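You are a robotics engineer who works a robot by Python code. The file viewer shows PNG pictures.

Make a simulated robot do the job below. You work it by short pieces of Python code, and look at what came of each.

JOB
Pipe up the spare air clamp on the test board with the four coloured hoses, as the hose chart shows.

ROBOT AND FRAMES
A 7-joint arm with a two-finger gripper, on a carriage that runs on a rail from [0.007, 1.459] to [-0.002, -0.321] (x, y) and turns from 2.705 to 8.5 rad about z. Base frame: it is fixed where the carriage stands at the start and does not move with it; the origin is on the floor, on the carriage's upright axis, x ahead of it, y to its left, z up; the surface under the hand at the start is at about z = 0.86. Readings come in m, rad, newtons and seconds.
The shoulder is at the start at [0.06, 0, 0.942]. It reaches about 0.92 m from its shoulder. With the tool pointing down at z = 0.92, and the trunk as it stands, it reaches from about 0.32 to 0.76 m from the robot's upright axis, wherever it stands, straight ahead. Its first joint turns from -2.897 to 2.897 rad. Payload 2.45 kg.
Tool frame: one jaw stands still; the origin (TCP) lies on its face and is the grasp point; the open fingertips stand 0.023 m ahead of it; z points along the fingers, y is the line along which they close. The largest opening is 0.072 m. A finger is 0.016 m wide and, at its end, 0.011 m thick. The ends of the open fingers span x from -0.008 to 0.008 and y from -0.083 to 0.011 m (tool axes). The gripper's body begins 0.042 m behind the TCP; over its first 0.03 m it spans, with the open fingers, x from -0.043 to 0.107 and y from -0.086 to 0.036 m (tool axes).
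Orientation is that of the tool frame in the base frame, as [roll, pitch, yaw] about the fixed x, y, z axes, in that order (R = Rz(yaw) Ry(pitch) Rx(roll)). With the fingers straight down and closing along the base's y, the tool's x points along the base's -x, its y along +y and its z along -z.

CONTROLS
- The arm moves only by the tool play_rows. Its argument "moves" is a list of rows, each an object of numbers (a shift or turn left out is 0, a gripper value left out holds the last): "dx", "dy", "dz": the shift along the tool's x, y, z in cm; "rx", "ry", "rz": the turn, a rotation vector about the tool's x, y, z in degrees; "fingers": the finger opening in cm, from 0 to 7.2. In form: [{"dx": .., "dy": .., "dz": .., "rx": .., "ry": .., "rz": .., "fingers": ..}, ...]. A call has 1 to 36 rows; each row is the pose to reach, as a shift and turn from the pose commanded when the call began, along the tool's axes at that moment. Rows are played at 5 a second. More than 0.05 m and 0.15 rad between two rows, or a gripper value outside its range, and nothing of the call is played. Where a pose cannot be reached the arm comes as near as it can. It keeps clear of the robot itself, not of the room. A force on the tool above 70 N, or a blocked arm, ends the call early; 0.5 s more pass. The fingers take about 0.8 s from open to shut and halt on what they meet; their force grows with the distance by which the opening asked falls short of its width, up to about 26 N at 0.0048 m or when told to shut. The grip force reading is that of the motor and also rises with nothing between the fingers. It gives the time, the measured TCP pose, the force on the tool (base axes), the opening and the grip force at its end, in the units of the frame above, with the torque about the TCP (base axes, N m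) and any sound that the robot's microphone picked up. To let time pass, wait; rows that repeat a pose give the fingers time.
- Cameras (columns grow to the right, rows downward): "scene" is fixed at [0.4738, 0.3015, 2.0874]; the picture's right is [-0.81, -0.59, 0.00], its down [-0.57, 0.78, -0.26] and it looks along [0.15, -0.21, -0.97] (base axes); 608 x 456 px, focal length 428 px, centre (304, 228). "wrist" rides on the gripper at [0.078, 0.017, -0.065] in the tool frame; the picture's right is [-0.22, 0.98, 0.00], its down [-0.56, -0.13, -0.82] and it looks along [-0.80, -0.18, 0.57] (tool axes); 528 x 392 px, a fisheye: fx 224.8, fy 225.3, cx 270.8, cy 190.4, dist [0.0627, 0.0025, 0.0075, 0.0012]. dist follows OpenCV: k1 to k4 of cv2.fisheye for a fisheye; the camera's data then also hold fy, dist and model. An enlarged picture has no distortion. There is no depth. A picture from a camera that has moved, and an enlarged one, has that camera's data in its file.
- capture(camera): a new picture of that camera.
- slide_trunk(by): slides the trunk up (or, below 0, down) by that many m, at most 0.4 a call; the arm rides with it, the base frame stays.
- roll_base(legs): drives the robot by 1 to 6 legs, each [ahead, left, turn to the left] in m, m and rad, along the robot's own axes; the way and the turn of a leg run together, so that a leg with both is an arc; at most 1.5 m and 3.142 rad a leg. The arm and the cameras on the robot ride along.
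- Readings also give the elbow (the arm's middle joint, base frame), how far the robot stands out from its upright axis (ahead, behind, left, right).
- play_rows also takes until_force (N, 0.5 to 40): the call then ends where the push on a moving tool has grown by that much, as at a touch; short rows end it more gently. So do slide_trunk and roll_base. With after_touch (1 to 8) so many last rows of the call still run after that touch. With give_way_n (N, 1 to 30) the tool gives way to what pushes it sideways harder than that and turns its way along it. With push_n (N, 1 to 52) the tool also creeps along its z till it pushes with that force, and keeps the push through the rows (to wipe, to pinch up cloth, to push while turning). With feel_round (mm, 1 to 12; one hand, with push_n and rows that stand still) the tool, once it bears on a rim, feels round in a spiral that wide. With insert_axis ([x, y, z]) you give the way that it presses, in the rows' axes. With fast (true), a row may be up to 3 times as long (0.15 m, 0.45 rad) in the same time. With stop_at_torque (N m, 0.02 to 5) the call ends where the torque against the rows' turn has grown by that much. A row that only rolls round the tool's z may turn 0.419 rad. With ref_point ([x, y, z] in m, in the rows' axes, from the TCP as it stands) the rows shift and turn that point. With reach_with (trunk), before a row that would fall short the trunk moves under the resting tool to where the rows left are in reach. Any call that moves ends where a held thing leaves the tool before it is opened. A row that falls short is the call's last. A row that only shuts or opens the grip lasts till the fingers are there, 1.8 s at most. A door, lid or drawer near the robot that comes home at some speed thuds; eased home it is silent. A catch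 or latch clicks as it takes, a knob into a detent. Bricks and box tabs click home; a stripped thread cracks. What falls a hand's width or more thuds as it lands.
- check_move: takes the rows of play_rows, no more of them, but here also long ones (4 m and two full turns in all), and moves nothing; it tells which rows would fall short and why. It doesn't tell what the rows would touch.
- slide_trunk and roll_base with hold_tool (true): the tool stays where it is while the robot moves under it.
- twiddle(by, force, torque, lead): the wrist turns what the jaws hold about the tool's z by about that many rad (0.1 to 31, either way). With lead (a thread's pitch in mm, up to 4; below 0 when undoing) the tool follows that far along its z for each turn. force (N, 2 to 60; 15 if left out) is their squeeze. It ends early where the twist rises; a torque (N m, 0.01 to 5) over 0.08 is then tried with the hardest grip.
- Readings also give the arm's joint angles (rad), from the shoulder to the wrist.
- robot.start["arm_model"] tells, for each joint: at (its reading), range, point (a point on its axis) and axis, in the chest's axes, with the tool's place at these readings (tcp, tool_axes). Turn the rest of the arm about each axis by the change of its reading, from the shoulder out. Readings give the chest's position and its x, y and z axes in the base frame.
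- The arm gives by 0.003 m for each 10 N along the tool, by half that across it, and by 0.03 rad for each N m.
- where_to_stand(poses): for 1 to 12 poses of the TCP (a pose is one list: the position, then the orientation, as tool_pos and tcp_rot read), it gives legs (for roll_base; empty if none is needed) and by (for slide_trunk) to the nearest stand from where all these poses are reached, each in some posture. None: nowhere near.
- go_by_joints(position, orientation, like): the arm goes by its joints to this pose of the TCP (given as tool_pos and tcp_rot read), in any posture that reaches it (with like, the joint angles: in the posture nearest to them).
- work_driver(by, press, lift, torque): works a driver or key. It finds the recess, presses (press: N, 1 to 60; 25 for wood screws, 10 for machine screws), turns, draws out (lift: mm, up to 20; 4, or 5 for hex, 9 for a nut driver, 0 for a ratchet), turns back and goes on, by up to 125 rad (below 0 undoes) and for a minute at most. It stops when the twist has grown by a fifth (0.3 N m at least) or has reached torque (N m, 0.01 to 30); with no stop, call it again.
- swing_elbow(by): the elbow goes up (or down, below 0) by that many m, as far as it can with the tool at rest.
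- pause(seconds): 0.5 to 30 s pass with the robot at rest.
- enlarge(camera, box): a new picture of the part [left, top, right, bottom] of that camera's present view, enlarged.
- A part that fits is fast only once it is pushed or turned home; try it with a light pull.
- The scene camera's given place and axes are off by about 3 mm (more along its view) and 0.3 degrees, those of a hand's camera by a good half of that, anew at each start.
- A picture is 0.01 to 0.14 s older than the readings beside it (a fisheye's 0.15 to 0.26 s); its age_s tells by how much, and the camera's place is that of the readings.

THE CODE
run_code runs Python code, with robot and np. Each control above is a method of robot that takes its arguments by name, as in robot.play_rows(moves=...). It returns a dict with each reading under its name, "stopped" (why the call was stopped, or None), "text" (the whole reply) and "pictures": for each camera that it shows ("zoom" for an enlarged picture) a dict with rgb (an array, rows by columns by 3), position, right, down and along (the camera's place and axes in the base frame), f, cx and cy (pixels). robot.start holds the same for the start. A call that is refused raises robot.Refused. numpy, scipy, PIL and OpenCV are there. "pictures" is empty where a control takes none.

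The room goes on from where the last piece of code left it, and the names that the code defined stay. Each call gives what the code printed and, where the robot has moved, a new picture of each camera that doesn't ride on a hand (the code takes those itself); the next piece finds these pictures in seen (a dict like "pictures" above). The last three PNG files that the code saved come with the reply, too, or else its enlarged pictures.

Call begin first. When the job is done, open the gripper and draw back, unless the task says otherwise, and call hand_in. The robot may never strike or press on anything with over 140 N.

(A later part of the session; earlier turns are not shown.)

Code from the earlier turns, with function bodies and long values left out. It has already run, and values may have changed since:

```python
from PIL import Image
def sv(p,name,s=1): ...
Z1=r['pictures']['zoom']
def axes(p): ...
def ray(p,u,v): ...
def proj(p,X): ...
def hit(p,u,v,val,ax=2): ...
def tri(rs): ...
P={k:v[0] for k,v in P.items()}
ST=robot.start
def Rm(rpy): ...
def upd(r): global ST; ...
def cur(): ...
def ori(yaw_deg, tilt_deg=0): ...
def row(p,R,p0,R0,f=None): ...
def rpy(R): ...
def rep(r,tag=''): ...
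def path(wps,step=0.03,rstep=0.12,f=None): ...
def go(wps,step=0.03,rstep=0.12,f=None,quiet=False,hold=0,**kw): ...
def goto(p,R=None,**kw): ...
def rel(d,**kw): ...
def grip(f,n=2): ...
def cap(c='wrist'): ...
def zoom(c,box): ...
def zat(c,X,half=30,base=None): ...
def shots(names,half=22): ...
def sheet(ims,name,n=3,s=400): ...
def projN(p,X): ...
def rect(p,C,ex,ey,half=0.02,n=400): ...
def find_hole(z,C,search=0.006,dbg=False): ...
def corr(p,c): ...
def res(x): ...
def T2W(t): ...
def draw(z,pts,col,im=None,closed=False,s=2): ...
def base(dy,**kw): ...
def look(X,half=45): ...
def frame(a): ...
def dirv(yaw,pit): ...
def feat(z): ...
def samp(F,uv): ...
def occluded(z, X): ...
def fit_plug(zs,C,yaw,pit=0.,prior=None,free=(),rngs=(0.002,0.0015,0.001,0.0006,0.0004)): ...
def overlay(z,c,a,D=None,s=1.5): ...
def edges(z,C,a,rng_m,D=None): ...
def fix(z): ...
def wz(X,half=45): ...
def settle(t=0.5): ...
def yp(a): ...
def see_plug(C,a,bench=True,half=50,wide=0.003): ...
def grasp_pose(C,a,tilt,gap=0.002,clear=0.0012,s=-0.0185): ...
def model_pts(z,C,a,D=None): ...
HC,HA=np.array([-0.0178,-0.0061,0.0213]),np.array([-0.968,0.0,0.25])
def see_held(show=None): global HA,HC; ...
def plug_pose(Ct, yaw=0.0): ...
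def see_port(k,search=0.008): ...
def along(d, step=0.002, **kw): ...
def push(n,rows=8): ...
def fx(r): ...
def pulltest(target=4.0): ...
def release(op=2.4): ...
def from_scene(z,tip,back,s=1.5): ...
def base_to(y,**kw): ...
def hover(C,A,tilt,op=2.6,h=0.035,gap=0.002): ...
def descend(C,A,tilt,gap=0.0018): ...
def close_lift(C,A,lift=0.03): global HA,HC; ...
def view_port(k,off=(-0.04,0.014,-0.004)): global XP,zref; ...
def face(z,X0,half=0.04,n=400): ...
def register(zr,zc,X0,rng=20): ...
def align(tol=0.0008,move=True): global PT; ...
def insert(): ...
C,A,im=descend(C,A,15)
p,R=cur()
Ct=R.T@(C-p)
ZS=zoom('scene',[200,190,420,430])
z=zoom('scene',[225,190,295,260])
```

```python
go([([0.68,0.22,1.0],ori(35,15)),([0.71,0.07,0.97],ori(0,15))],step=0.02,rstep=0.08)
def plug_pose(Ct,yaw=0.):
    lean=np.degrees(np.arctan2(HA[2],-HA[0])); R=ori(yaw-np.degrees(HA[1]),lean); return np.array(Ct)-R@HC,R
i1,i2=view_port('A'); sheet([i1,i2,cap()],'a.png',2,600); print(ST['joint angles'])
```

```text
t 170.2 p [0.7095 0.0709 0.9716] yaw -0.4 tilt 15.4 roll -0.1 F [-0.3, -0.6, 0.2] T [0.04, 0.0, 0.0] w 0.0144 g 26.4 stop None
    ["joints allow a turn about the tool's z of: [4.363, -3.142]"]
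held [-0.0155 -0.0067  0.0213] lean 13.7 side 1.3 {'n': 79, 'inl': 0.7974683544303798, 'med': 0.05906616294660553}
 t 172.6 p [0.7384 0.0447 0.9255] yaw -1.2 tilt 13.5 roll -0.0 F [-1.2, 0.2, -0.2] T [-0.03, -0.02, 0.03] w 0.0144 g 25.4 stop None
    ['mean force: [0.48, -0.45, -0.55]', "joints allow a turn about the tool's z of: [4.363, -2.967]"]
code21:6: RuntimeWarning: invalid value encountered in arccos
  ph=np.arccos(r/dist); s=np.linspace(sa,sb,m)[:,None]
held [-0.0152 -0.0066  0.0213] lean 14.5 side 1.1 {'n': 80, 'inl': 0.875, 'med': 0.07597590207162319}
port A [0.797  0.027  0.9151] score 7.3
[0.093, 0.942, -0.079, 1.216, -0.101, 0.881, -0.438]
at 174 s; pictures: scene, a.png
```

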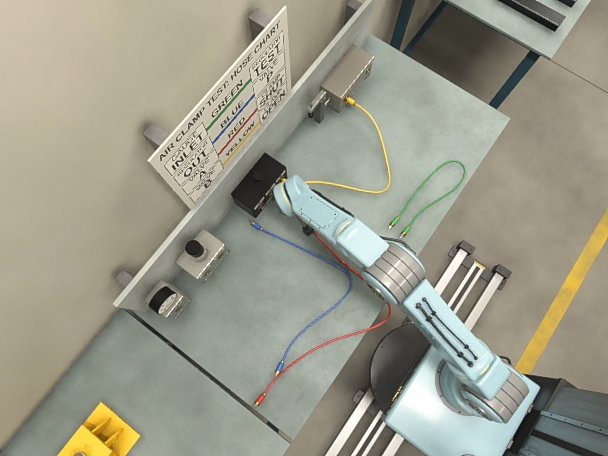

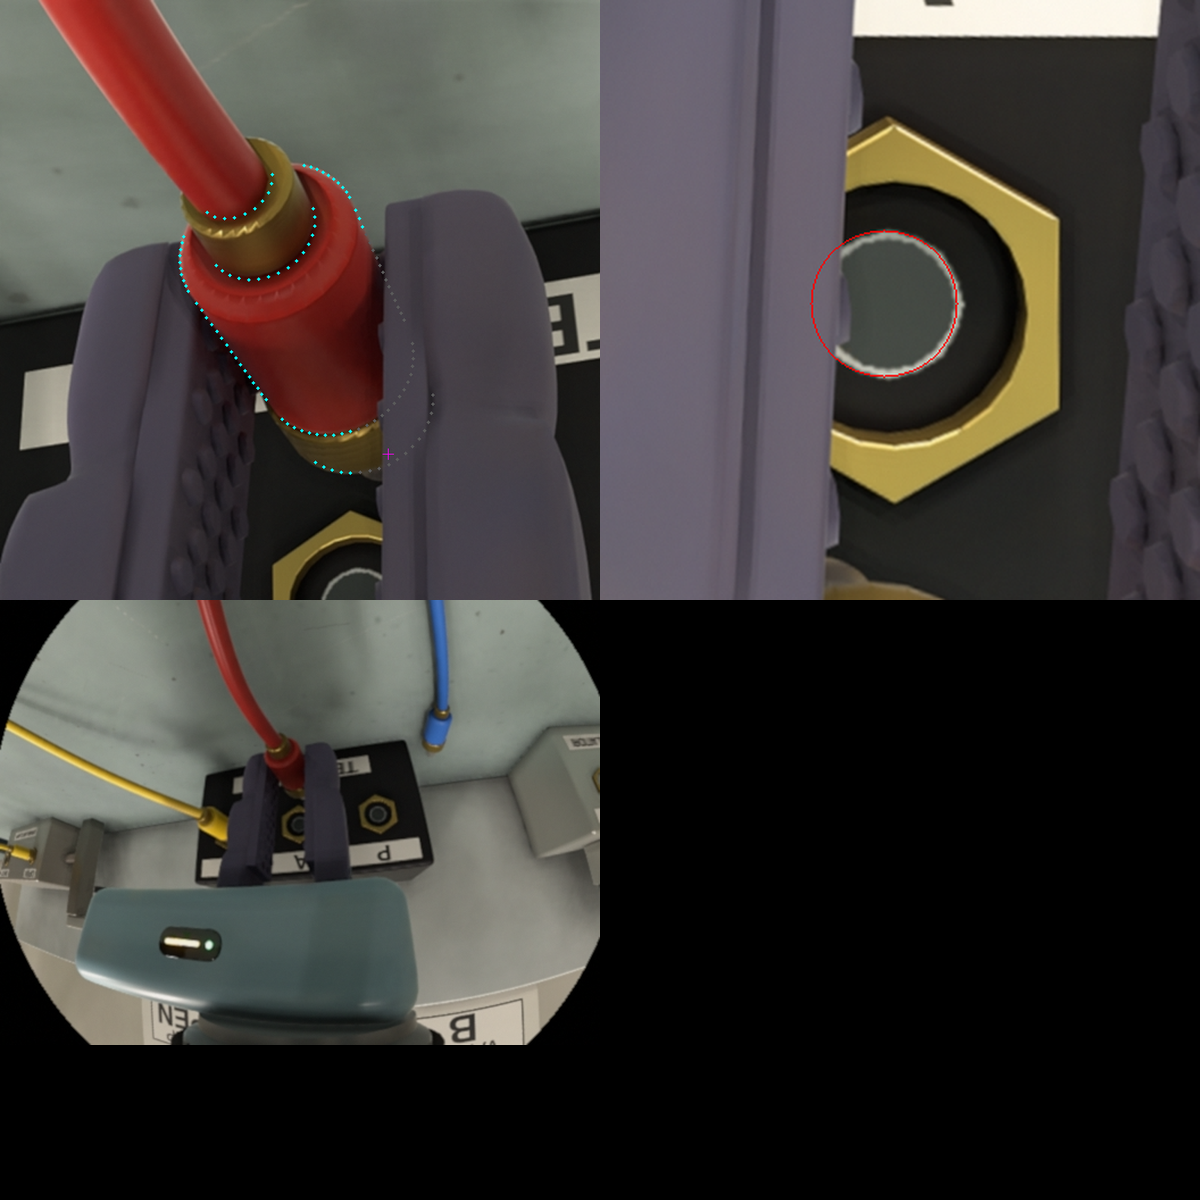

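```python
ok,vis=align(); Image.fromarray(vis).resize((1200,600)).save('a.png'); print(ok)
if ok:
    ok=insert(); Image.fromarray(see_held()).save('b.png'); print(ok)
```

```text
shift [ 0.     -0.0014  0.0002] ncc 0.81 plug-port [-0.0196  0.0006  0.0019] axis [ 1.      0.0011 -0.0026]
  shift [0.    0.    0.001] ncc 0.79 plug-port [-0.0205 -0.0001 -0.0002] axis [ 1.      0.0011 -0.0026]
True
along t 180.5 p [0.7717 0.0335 0.9326] yaw -1.0 tilt 14.5 roll -0.1 F [3.1, -0.4, -1.0] T [-0.01, -0.05, -0.02] w 0.0144 g 25.8 stop stopped in row 9: the force on the tool changed by as much as was asked; the commanded pose now lies on the row's line, as far along as the tool got
    ["joints allow a turn about the tool's z of: [4.189, -2.967]", "stopped in row 9: the force on the tool changed by as much as was asked; the commanded pose now lies on the row's line, as far along as the tool got"]
    collar-port [-0.0053 -0.0005 -0.0003]
push t 181.7 p [0.7737 0.0326 0.9308] yaw -1.2 tilt 14.3 roll -0.1 F [-10.4, 0.3, 1.8] T [-0.03, 0.06, -0.07] w 0.0144 g 25.3 stop None
    ['mean force: [-6.05, 0.14, 1.28]', "joints allow a turn about the tool's z of: [4.014, -2.793]"]
    collar-port [-0.0034 -0.0014 -0.0021]
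push t 183.7 p [0.7791 0.0337 0.9318] yaw -1.3 tilt 13.8 roll -0.0 F [-19.3, 0.5, 2.3] T [0.01, 0.31, -0.11] w 0.0144 g 26.0 stop None
    ['mean force: [-14.11, 0.75, 2.17]', "joints allow a turn about the tool's z of: [4.014, -2.793]", 'heard: snap']
    collar-port [ 0.0018 -0.0003 -0.0013]
snap True
  back 2.5 mm F [-13.89  -0.18   1.86] collar [ 0.0019 -0.0003 -0.0014] [] None
  back 2.5 mm F [-6.24 -0.02  1.43] collar [ 0.0018 -0.0004 -0.0013] [] None
  back 1.8 mm F [ 0.13 -0.53  1.94] collar [ 0.0018 -0.0004 -0.0013] [] None
  back 0.7 mm F [ 5.17 -0.52  1.89] collar [ 0.0017 -0.0004 -0.0014] [] None
pull [ 5.17 -0.52  1.89] collar [ 0.0017 -0.0004 -0.0014]
held [-0.0148 -0.0064  0.0207] lean 14.0 side 0.7 {'n': 81, 'inl': 0.9135802469135802, 'med': 0.05610136590852423}
True
at 189 s; pictures: scene, a.png, b.png
```

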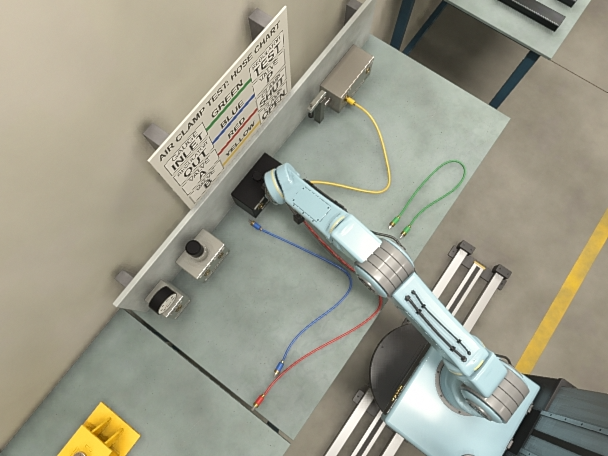

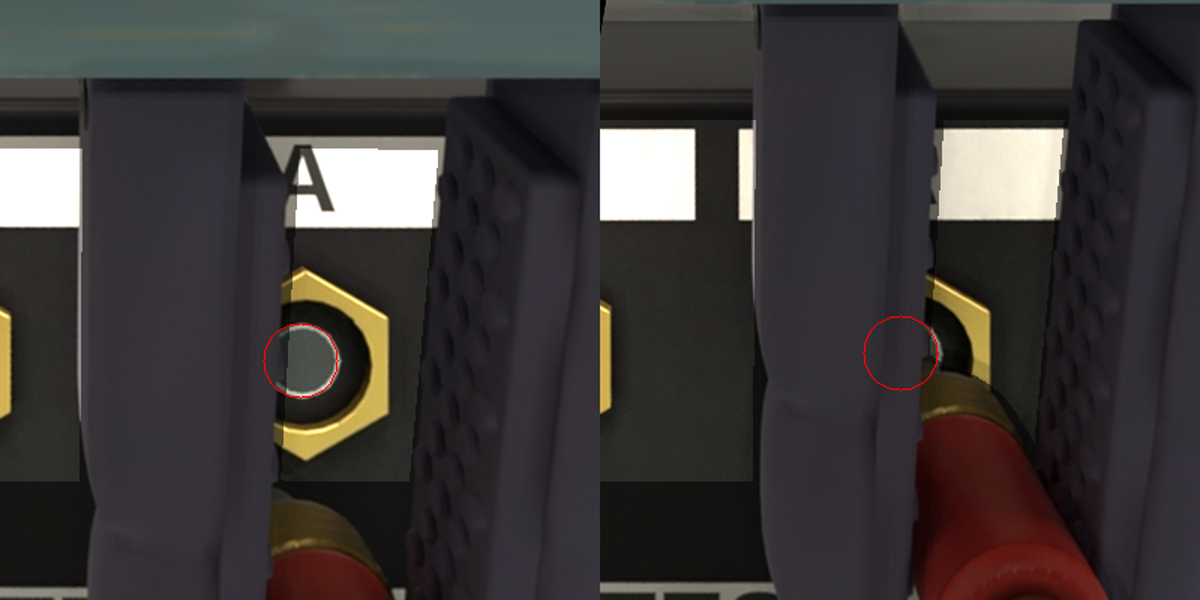

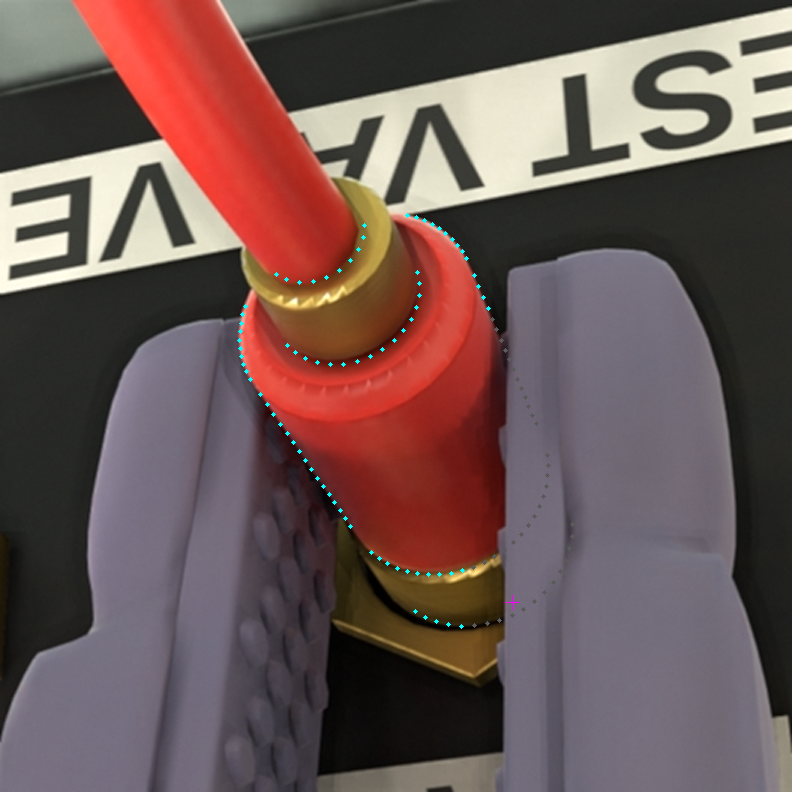

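```python
release(2.3)
settle(); z=wz(P['A']+[-0.02,-0.01,0],70); sv(z,'a.png',1.2)
ZS=zoom('scene',[230,345,310,425]); sv(ZS,'b.png',1.5)
```

```text
grip t 193.7 p [0.7791 0.0347 0.9307] yaw -1.0 tilt 14.7 roll -0.1 F [0.5, 1.6, -1.4] T [-0.02, 0.01, 0.04] w 0.0223 g 0.0 stop None
    ['mean force: [-0.09, 0.75, 0.05]', "joints allow a turn about the tool's z of: [4.014, -2.793]"]
 t 195.5 p [0.7603 0.0359 0.9975] yaw -1.0 tilt 14.7 roll -0.1 F [-0.3, 0.0, -0.2] T [-0.02, 0.03, -0.01] w 0.0223 g 0.1 stop None
    ["joints allow a turn about the tool's z of: [4.189, -2.793]"]
at 197 s; pictures: scene, a.png, b.png
```

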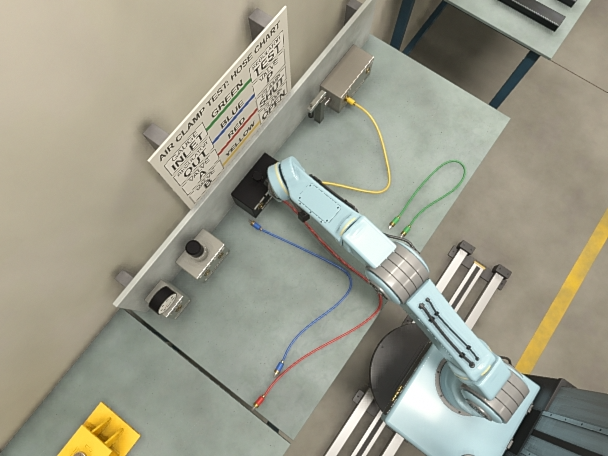

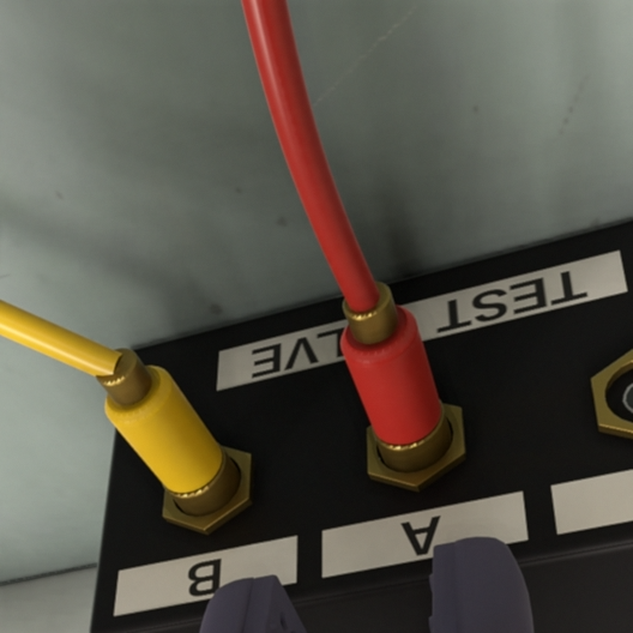

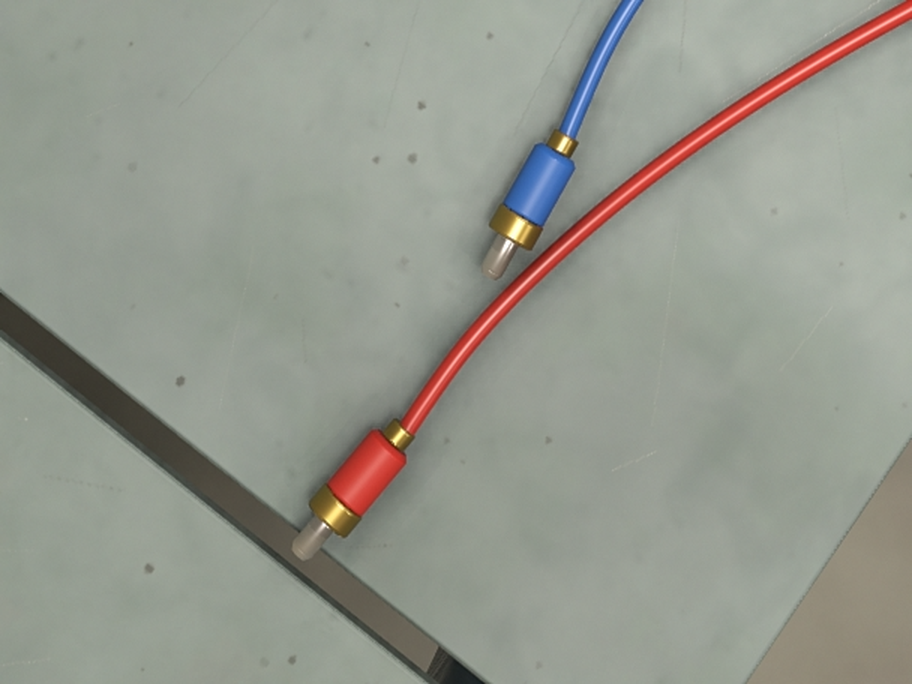

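```python
def close_lift(C,A,lift=0.03):
    global HC,HA
    p,R=cur(); HC=R.T@(C-p); HA=R.T@A; dy=min(0,HC[1]+0.008); HC[1]=-0.0061; HA[1]=0; HA/=np.linalg.norm(HA)
    # distance along the plug from the fingers' middle plane to the collar's face
    sal=HC[0]/HA[0]; da=sal-0.0192; da=da if abs(da)>0.001 else 0
    print('along',round(sal,4),'shift',round(da,4)); Ah=A*[1,1,0]
    if da: rel([0,0,0.001],quiet=True); rel(np.array([0,0,-0.0005])+R@[0,dy,0]+Ah*da,quiet=True); HC-=HA*da
    else: rel(np.array([0,0,0.0005])+R@[0,dy,0],quiet=True)
    grip(1.75,2); grip(0,3)
    rel([0,0,lift],step=0.01,hold=1); settle(); return see_held()
def pick(C,A,tilt):
    C,A,im=descend(C,A,tilt)
    p,R=cur(); Ct=R.T@(C-p); hgt=p[2]-(C[2]-0.0078)
    if abs(hgt-0.024)<0.002 and -0.0135<Ct[1]<-0.0068:
        im0=close_lift(C,A); sheet([im,im0],'a.png',2,600); return True
    Image.fromarray(im).save('a.png'); print('not gripped',Ct,hgt); return False
C,A=from_scene(ZS,(299,558),(405,426))
goto([0.70,0.08,1.02],ori(10,15),quiet=True)
C,A,im=hover(C,A,15); Image.fromarray(im).save('b.png')
ok=pick(C,A,15)
```

```text
scene plug [0.4825 0.5177 0.8685] yaw 86.4 len 0.0499
 t 206.2 p [0.4665 0.4926 0.9233] yaw 86.2 tilt 15.3 roll 0.3 F [0.9, 0.0, 0.2] T [0.0, 0.0, 0.01] w 0.0256 g 0.1 stop None
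    ["joints allow a turn about the tool's z of: [5.934, -2.793]"]
plug [0.4846 0.5188 0.8691] yaw 83.3 pitch 0.5 | tool [-0.0121 -0.0162  0.0594] [-0.9656 -0.0502  0.2551] {'n': 119, 'inl': 0.8823529411764706, 'med': 0.031030400433396856}
 t 211.0 p [0.4737 0.4981 0.8974] yaw 83.3 tilt 14.9 roll -0.2 F [0.4, -0.1, -0.1] T [0.0, 0.0, -0.02] w 0.0256 g 0.0 stop stopped in row 5: the force on the tool changed by as much as was asked; the commanded pose now lies on the row's line, as far along as the tool got
    ["joints allow a turn about the tool's z of: [5.236, -2.793]", "stopped in row 5: the force on the tool changed by as much as was asked; the commanded pose now lies on the row's line, as far along as the tool got"]
plug [0.4824 0.5174 0.8685] yaw 81.8 pitch 1.0 | tool [-0.012  -0.0063  0.0331] [-0.9702 -0.0278  0.2407] {'n': 91, 'inl': 0.945054945054945, 'med': 0.019184370697111743}
tcp above bench by the plug fit 0.0367
not gripped [-0.012  -0.0063  0.0331] 0.03668118267216158
at 212 s; pictures: scene, b.png, a.png
```

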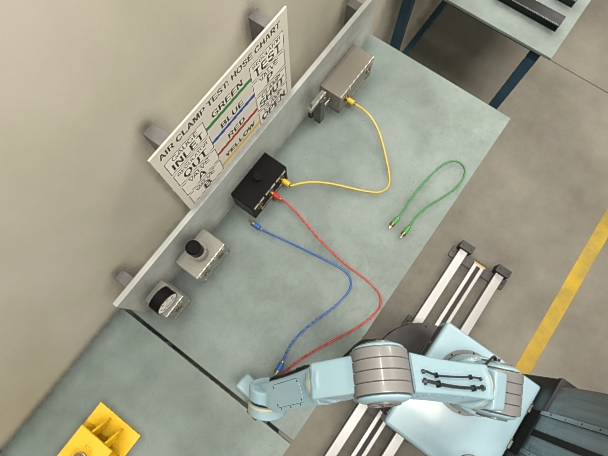

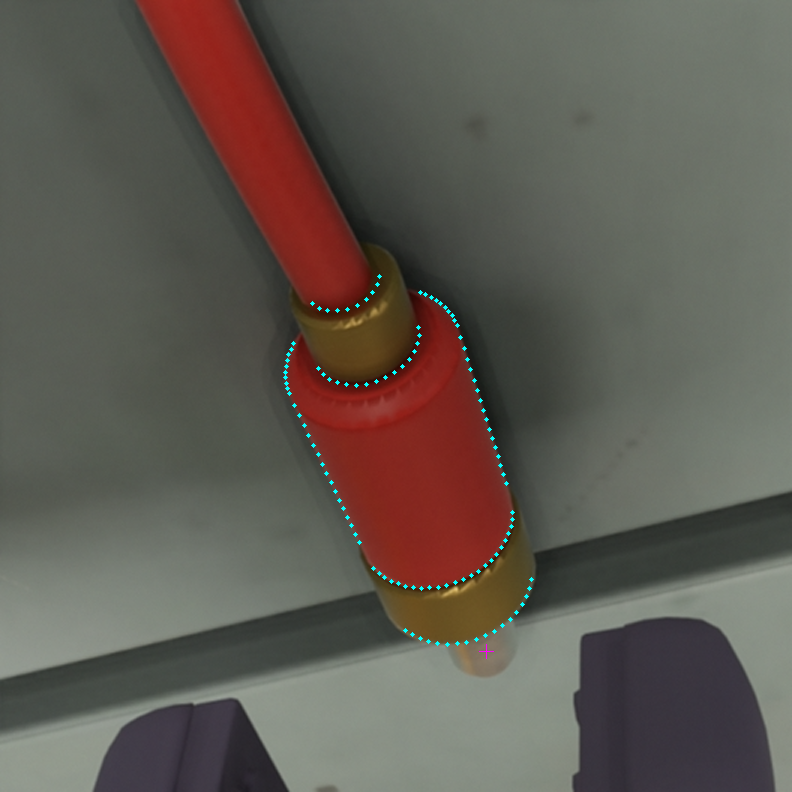

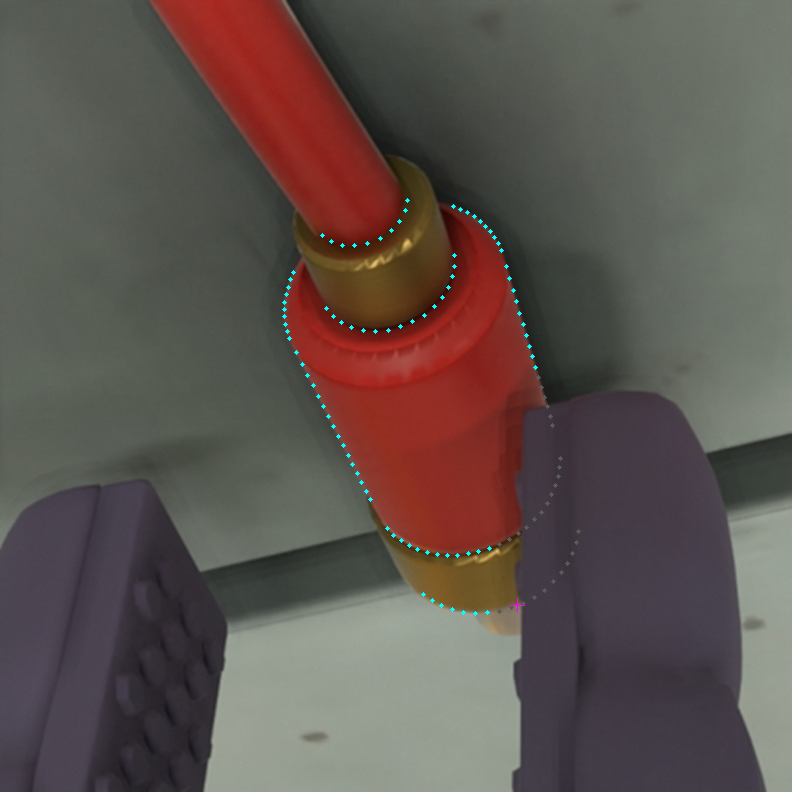

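```python
def descend(C,A,tilt,gap=0.0025):
    for it in range(3):
        p,R=grasp_pose(C,A,tilt,gap=gap)
        goto(p+[0,0,0.018],R,step=0.01,quiet=True,hold=1); settle()
        C,A,z=see_plug(C,A); p,R=cur(); yy=(R.T@(C-A*0.0185-p))[1]
        if abs(yy+0.0075+gap)<0.0012: break
    r=rel([0,0,-0.024],step=0.003,until_force=2.5)
    settle(); p,R=cur()
    C,A,z=see_plug(C,A); h=p[2]-(C[2]-0.0078)
    print('tcp above bench by the plug fit %.4f'%h); return C,A,overlay(z,C,A)
rel([0,0,0.008],quiet=True); settle()
C,A,z=see_plug(np.array([0.4824,0.5174,0.8685]),dirv(np.radians(81.8),0.01))
ok=pick(C,A,15)
```

```text
plug [0.4823 0.5174 0.8684] yaw 81.7 pitch 0.8 | tool [-0.0102 -0.0065  0.0403] [-0.9693 -0.0288  0.2443] {'n': 99, 'inl': 0.9090909090909091, 'med': 0.024612389705238238}
plug [0.4836 0.5175 0.8689] yaw 81.9 pitch 0.8 | tool [-0.0131 -0.0094  0.0414] [-0.9685 -0.0024  0.2488] {'n': 103, 'inl': 0.8932038834951457, 'med': 0.025409910509590367}
 t 216.2 p [0.4712 0.4947 0.8855] yaw 82.0 tilt 15.2 roll 0.1 F [0.6, 0.6, 0.1] T [0.01, 0.01, 0.02] w 0.0256 g 0.1 stop stopped in row 9: the force on the tool changed by as much as was asked; the commanded pose now lies on the row's line, as far along as the tool got
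    ["joints allow a turn about the tool's z of: [5.236, -2.793]", "stopped in row 9: the force on the tool changed by as much as was asked; the commanded pose now lies on the row's line, as far along as the tool got"]
plug [0.4824 0.5171 0.8691] yaw 81.7 pitch 1.1 | tool [-0.0186 -0.008   0.0221] [-0.9695 -0.0053  0.245 ] {'n': 81, 'inl': 0.9259259259259259, 'med': 0.03739888130220361}
tcp above bench by the plug fit 0.0243
along 0.0192 shift 0
grip t 217.8 p [0.4712 0.4947 0.8856] yaw 82.0 tilt 15.2 roll 0.2 F [0.3, 1.2, -0.4] T [-0.03, 0.0, 0.02] w 0.0176 g 0.1 stop None
    ['mean force: [-0.15, -0.05, 0.26]', "joints allow a turn about the tool's z of: [5.236, -2.967]"]
grip t 218.8 p [0.4713 0.4947 0.8855] yaw 82.0 tilt 15.2 roll 0.2 F [-0.5, 0.6, 1.1] T [0.03, 0.05, 0.02] w 0.0135 g 25.2 stop None
    ['mean force: [0.01, -0.13, -0.03]', "joints allow a turn about the tool's z of: [5.236, -2.967]"]
 t 220.1 p [0.47   0.4958 0.9144] yaw 82.0 tilt 15.2 roll 0.2 F [-0.6, 0.0, 0.4] T [0.01, 0.02, 0.03] w 0.0135 g 25.5 stop None
    ["joints allow a turn about the tool's z of: [5.236, -2.793]"]
held [-0.0186 -0.0064  0.022 ] lean 14.0 side -0.3 {'n': 74, 'inl': 0.9054054054054054, 'med': 0.05116552270793416}
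at 221 s; pictures: scene, a.png
```

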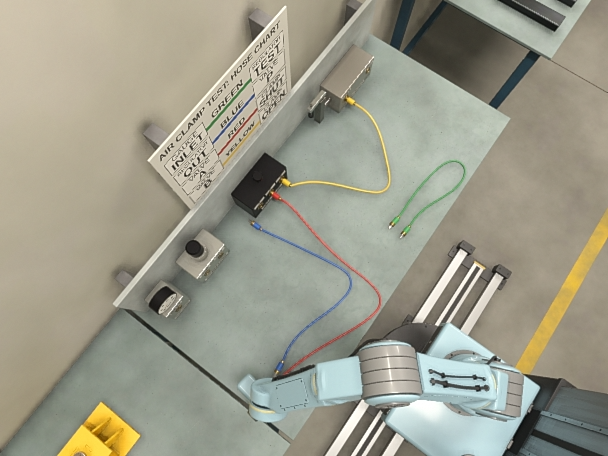

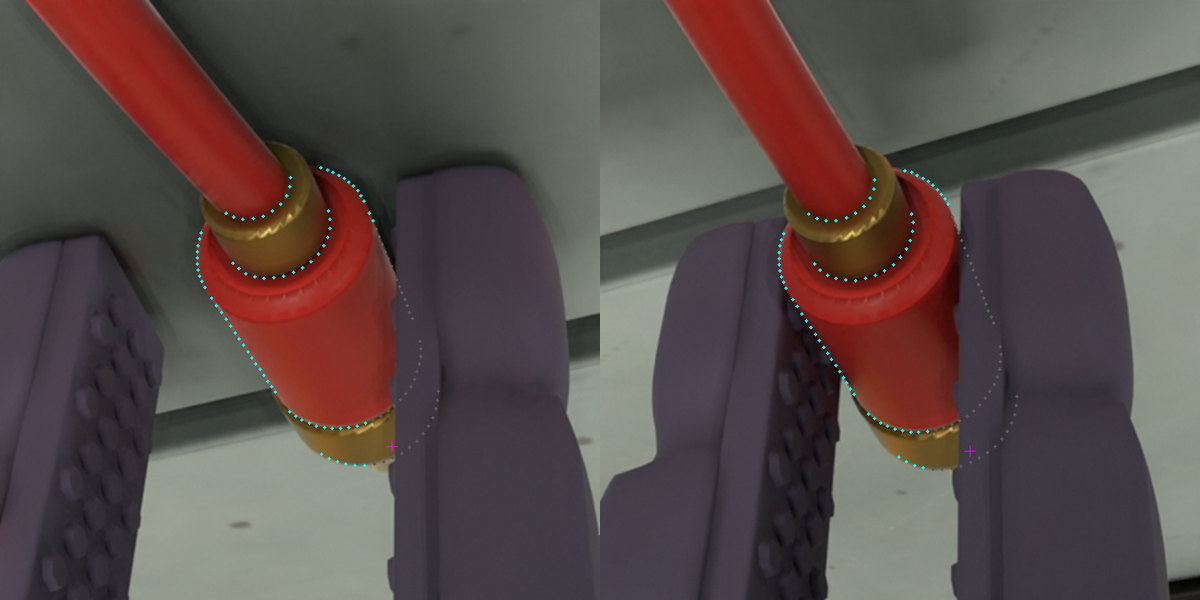

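```python
go([([0.47,0.47,1.0],ori(80,15)),([0.47,0.39,1.13],ori(65,15)),([0.48,0.27,1.24],ori(45,15)),([0.49,0.12,1.30],ori(20,15)),([0.50,0.02,1.31],ori(0,15))],step=0.022,rstep=0.08)
print(ST['joint angles'])
sv(cap(),'a.png',1.5); sv(zoom('scene',[220,120,460,360]),'b.png',1.5)
```

```text
t 227.7 p [0.5008 0.0199 1.3118] yaw 0.0 tilt 14.8 roll -0.1 F [0.4, -0.5, -0.5] T [0.02, -0.01, 0.0] w 0.0135 g 25.8 stop None
    ["joints allow a turn about the tool's z of: [3.84, -2.269]"]
[0.253, 0.122, -0.03, 1.422, -0.401, 1.609, -0.778]
at 228 s; pictures: scene, a.png, b.png
```

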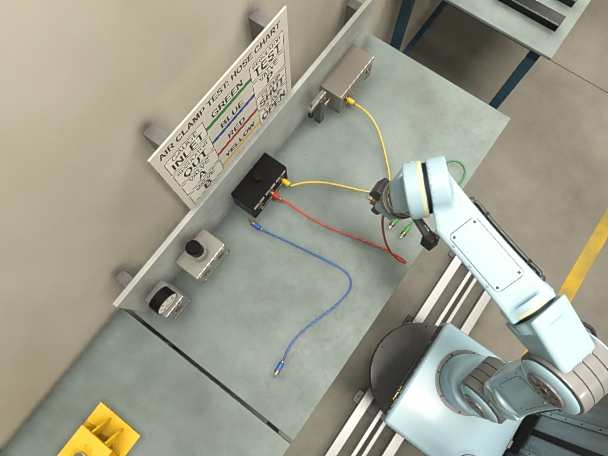

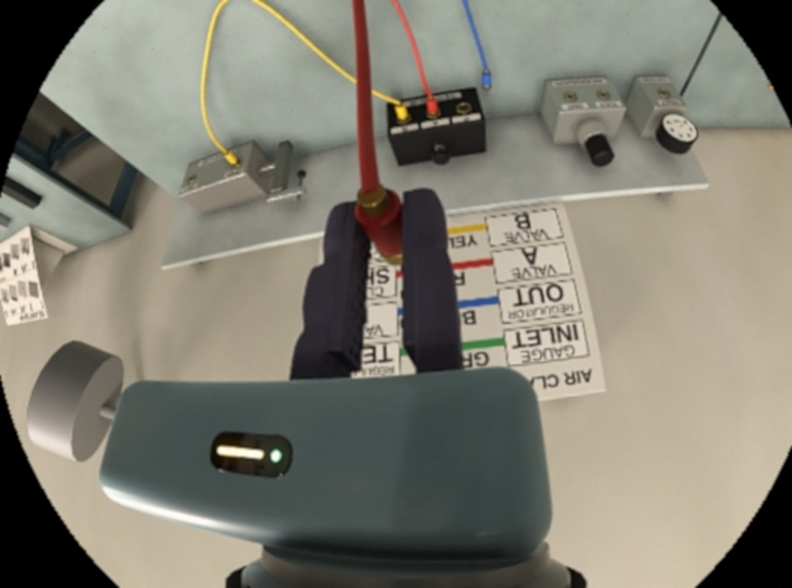

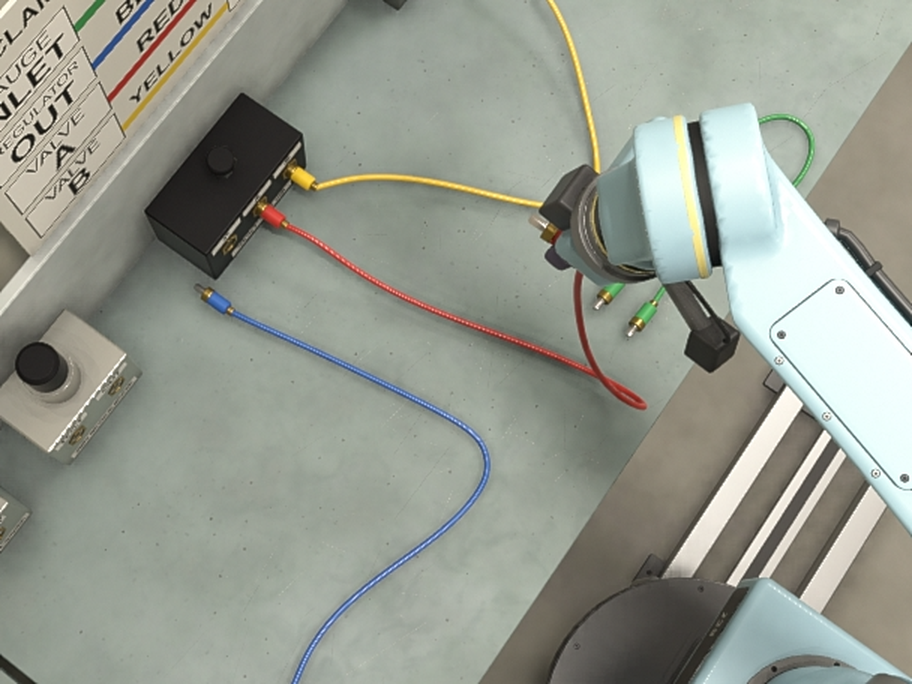

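```python
goto([0.60,0.02,1.31],ori(0,15),step=0.02)
base(-0.22)
goto([0.68,-0.20,1.22],ori(-10,15),step=0.02)
base_to(-0.315)
print(ST['joint angles'])
sv(zoom('scene',[250,50,490,290]),'b.png',1.5)
```

```text
t 229.1 p [0.5989 0.0224 1.3113] yaw 0.1 tilt 15.0 roll -0.1 F [-0.8, 0.2, 0.5] T [0.02, -0.03, 0.04] w 0.0135 g 25.9 stop None
    ["joints allow a turn about the tool's z of: [5.061, -2.443]"]
base t 231.2 p [ 0.5971 -0.1964  1.3087] yaw 0.0 tilt 14.8 roll -0.1 F [0.2, -0.7, -1.1] T [0.03, 0.02, 0.01] w 0.0135 g 26.1 stop None
  base at [-0.0005, -0.0814, -0.01]
 t 233.2 p [ 0.6807 -0.2004  1.2204] yaw -10.0 tilt 15.1 roll -0.0 F [0.1, 0.3, -1.1] T [0.02, -0.02, 0.01] w 0.0135 g 26.1 stop None
    ["joints allow a turn about the tool's z of: [4.712, -2.618]"]
base t 235.5 p [ 0.6795 -0.4247  1.2203] yaw -9.6 tilt 15.1 roll -0.0 F [0.6, -0.1, -0.7] T [0.03, 0.02, 0.02] w 0.0135 g 25.3 stop None
  base at [-0.0031, -0.3095, -0.006]
[0.152, 0.602, -0.051, 0.962, -0.424, 1.567, -0.497]
at 236 s; pictures: scene, b.png
```

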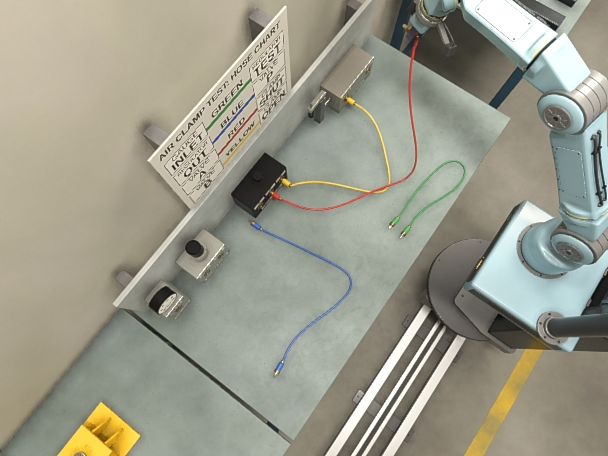

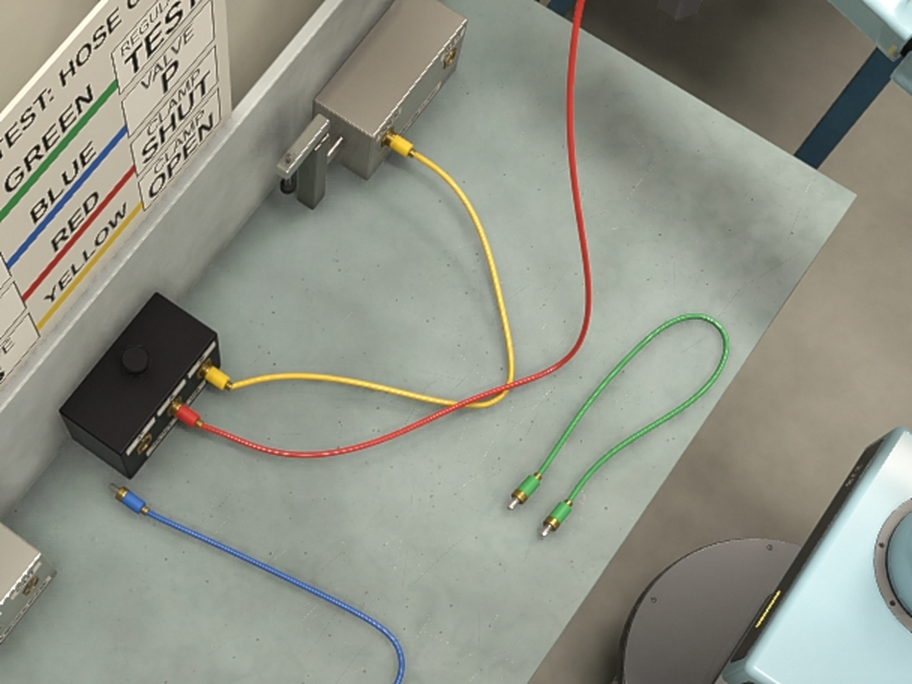

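```python
see_held()
p0,R0=cur(); pa,Ra=plug_pose(P['SHUT']+[-0.05,0,0]); pb,Rb=plug_pose(P['SHUT']+[0.012,0,0])
print(robot.check_move(moves=[row(pa,Ra,p0,R0),row(pb,Rb,p0,R0)])['text'])
go([([0.72,-0.46,1.05],ori(-5,15)),([0.725,-0.46,0.96],ori(0,15))],step=0.02)
i1,i2=view_port('SHUT',off=(-0.04,0.015,-0.004)); sheet([i1,i2],'a.png',2,600); print(ST['joint angles'])
```

```text
held [-0.0193 -0.0065  0.0224] lean 13.4 side 0.2 {'n': 68, 'inl': 0.9705882352941176, 'med': 0.033826781236439694}
every row is in reach
 t 239.0 p [ 0.7267 -0.4602  0.9609] yaw -0.2 tilt 14.9 roll 0.1 F [0.1, 0.7, -0.5] T [-0.01, 0.01, 0.01] w 0.0135 g 25.5 stop None
    ["joints allow a turn about the tool's z of: [4.363, -2.967]"]
held [-0.0188 -0.0065  0.0223] lean 14.6 side -0.3 {'n': 66, 'inl': 0.9393939393939394, 'med': 0.05060133406911071}
 t 240.1 p [ 0.7344 -0.4544  0.9252] yaw 0.4 tilt 14.4 roll -0.1 F [0.3, -0.5, 0.0] T [0.02, 0.03, 0.01] w 0.0135 g 25.8 stop None
    ['mean force: [-0.28, -0.01, -0.41]', "joints allow a turn about the tool's z of: [4.363, -2.967]"]
held [-0.0187 -0.0065  0.0222] lean 14.7 side -0.3 {'n': 67, 'inl': 0.9402985074626866, 'med': 0.05062751472528341}
port SHUT [ 0.797  -0.4751  0.9136] score 67.1
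[0.241, 0.953, 0.049, 1.192, -0.206, 0.873, -0.476]
at 241 s; pictures: scene, a.png
```

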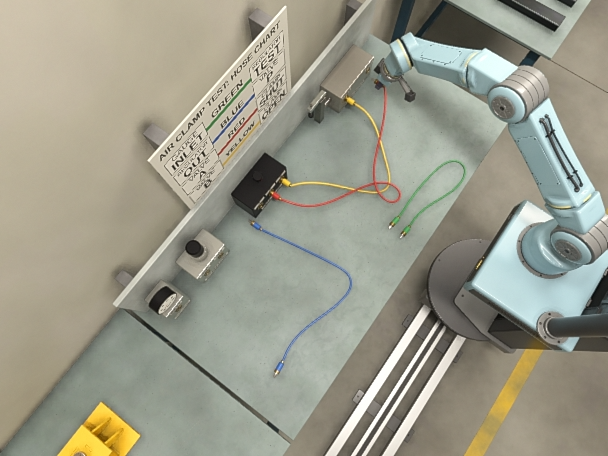

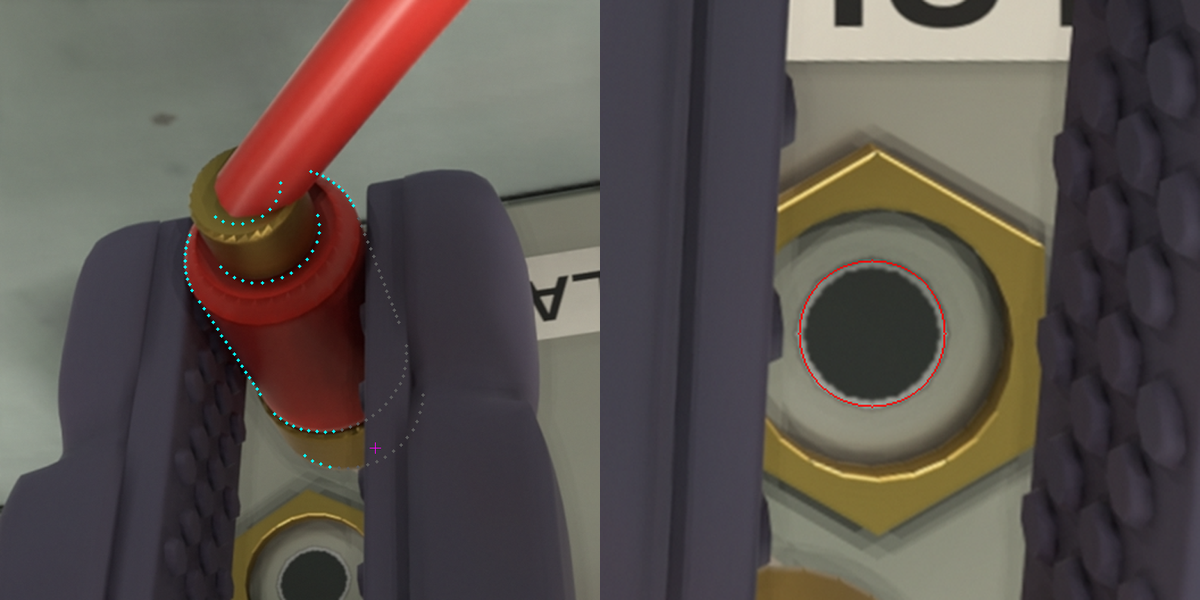

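```python
ok,vis=align(); Image.fromarray(vis).resize((1200,600)).save('a.png'); print(ok)
if ok:
    ok=insert(); Image.fromarray(see_held()).save('b.png'); print(ok)
```

```text
shift [0.     0.0002 0.001 ] ncc 0.64 plug-port [-0.021  -0.0017  0.001 ] axis [ 1.     -0.0013  0.0028]
  shift [0.     0.0012 0.0006] ncc 0.69 plug-port [-0.0203 -0.0012  0.0009] axis [ 1.     -0.0013  0.0028]
  shift [0.     0.0004 0.0018] ncc 0.70 plug-port [-0.0204 -0.0004  0.0011] axis [ 1.     -0.0013  0.0028]
True
along t 247.2 p [ 0.7655 -0.4682  0.9314] yaw 0.4 tilt 15.1 roll 0.2 F [2.2, -0.2, -1.6] T [0.0, -0.03, -0.02] w 0.0135 g 26.5 stop stopped in row 9: the force on the tool changed by as much as was asked; the commanded pose now lies on the row's line, as far along as the tool got
    ["joints allow a turn about the tool's z of: [4.189, -2.793]", "stopped in row 9: the force on the tool changed by as much as was asked; the commanded pose now lies on the row's line, as far along as the tool got"]
    collar-port [-0.0077  0.0003 -0.0006]
push t 248.2 p [ 0.7665 -0.4679  0.9314] yaw 0.2 tilt 14.6 roll 0.3 F [-10.8, 0.7, 0.4] T [-0.01, 0.14, -0.09] w 0.0135 g 25.9 stop None
    ['mean force: [-6.43, 1.14, 0.4]', "joints allow a turn about the tool's z of: [4.189, -2.793]"]
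    collar-port [-0.0068  0.0006 -0.0008]
push t 249.9 p [ 0.773  -0.4679  0.9314] yaw 0.1 tilt 13.9 roll 0.4 F [-20.6, 2.9, 0.5] T [0.01, 0.35, -0.06] w 0.0135 g 25.9 stop None
    ['mean force: [-14.57, 2.18, 0.88]', "joints allow a turn about the tool's z of: [4.014, -2.618]", 'heard: snap']
    collar-port [-0.0005  0.0005 -0.0011]
snap True
  back 2.5 mm F [-12.33   2.06   2.15] collar [-0.0004  0.0007 -0.0012] [] None
  back 2.5 mm F [-4.68  0.94  1.33] collar [-0.0005  0.0007 -0.0012] [] None
  back 1.5 mm F [0.36 0.32 0.29] collar [-0.0006  0.0007 -0.0013] [] None
  back 0.7 mm F [3.29 0.84 0.11] collar [-0.0006  0.0006 -0.0013] [] None
  back 0.6 mm F [3.6  0.7  0.03] collar [-0.0006  0.0006 -0.0013] [] None
  back 0.6 mm F [ 7.49  1.97 -0.32] collar [ 0.      0.0001 -0.0022] [] None
pull [ 7.49  1.97 -0.32] collar [ 0.      0.0001 -0.0022]
held [-0.019  -0.0066  0.0221] lean 13.6 side -0.5 {'n': 74, 'inl': 0.8513513513513513, 'med': 0.08638194449397638}
True
at 255 s; pictures: scene, a.png, b.png
```

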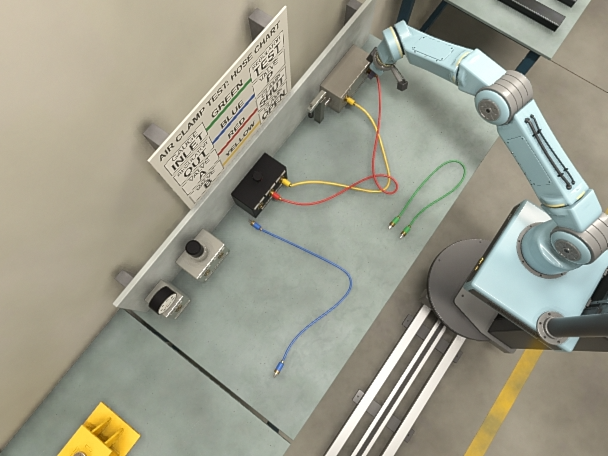

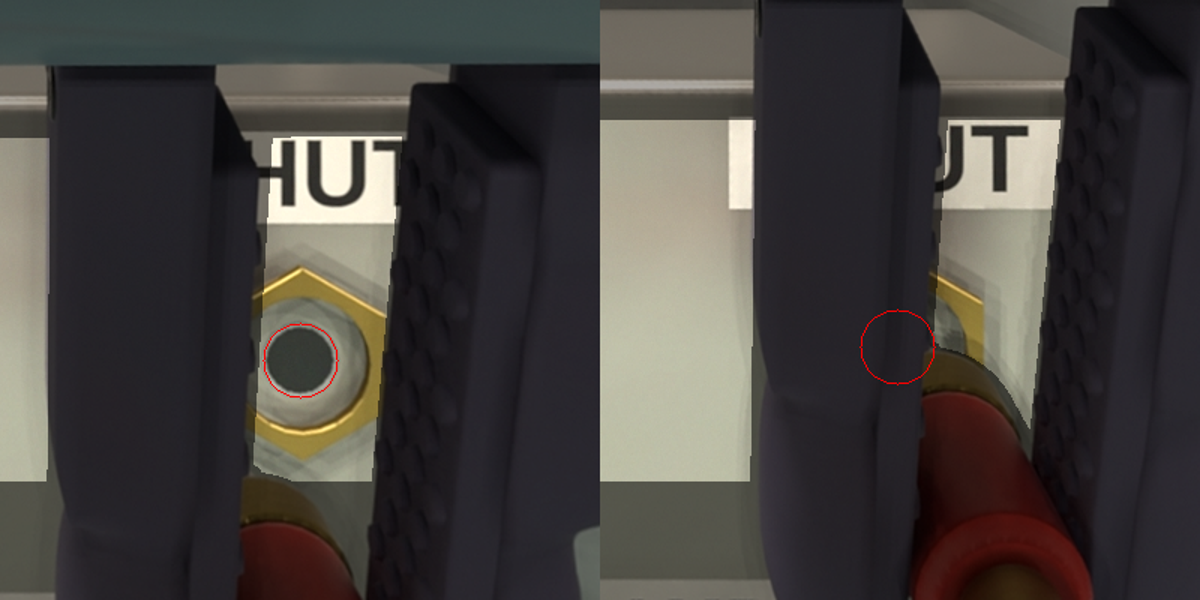

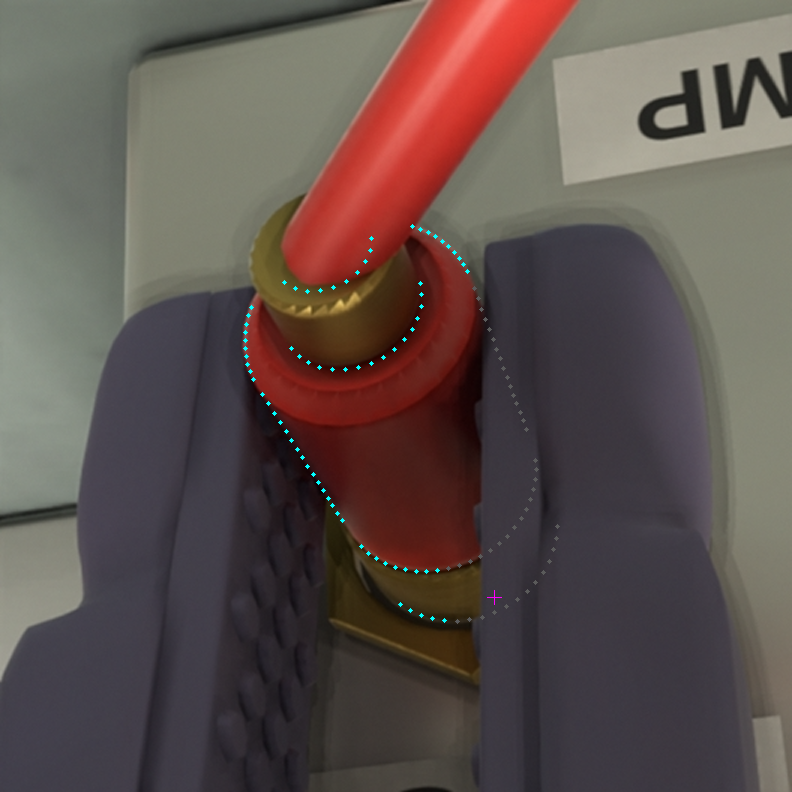

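```python
release(2.3)
settle(); z=wz(P['SHUT']+[-0.02,0.02,0],80); sv(z,'a.png',1.2)
ZB1=zoom('scene',[225,190,295,260]); sv(ZB1,'b.png',1.5)
ZB2=zoom('scene',[245,330,315,400]); sv(ZB2,'c.png',1.5)
```

```text
grip t 256.8 p [ 0.7711 -0.4689  0.93  ] yaw 0.6 tilt 15.1 roll 0.3 F [0.4, 1.8, -0.7] T [0.02, 0.0, 0.02] w 0.0226 g 0.0 stop None
    ['mean force: [1.13, 1.63, 0.05]', "joints allow a turn about the tool's z of: [4.189, -2.793]"]
 t 258.6 p [ 0.7526 -0.464   0.9962] yaw 0.6 tilt 15.0 roll 0.3 F [-0.9, 0.8, 0.2] T [-0.01, -0.01, 0.01] w 0.0226 g 0.0 stop None
    ["joints allow a turn about the tool's z of: [4.189, -2.793]"]
at 259 s; pictures: scene, a.png, b.png, c.png
```

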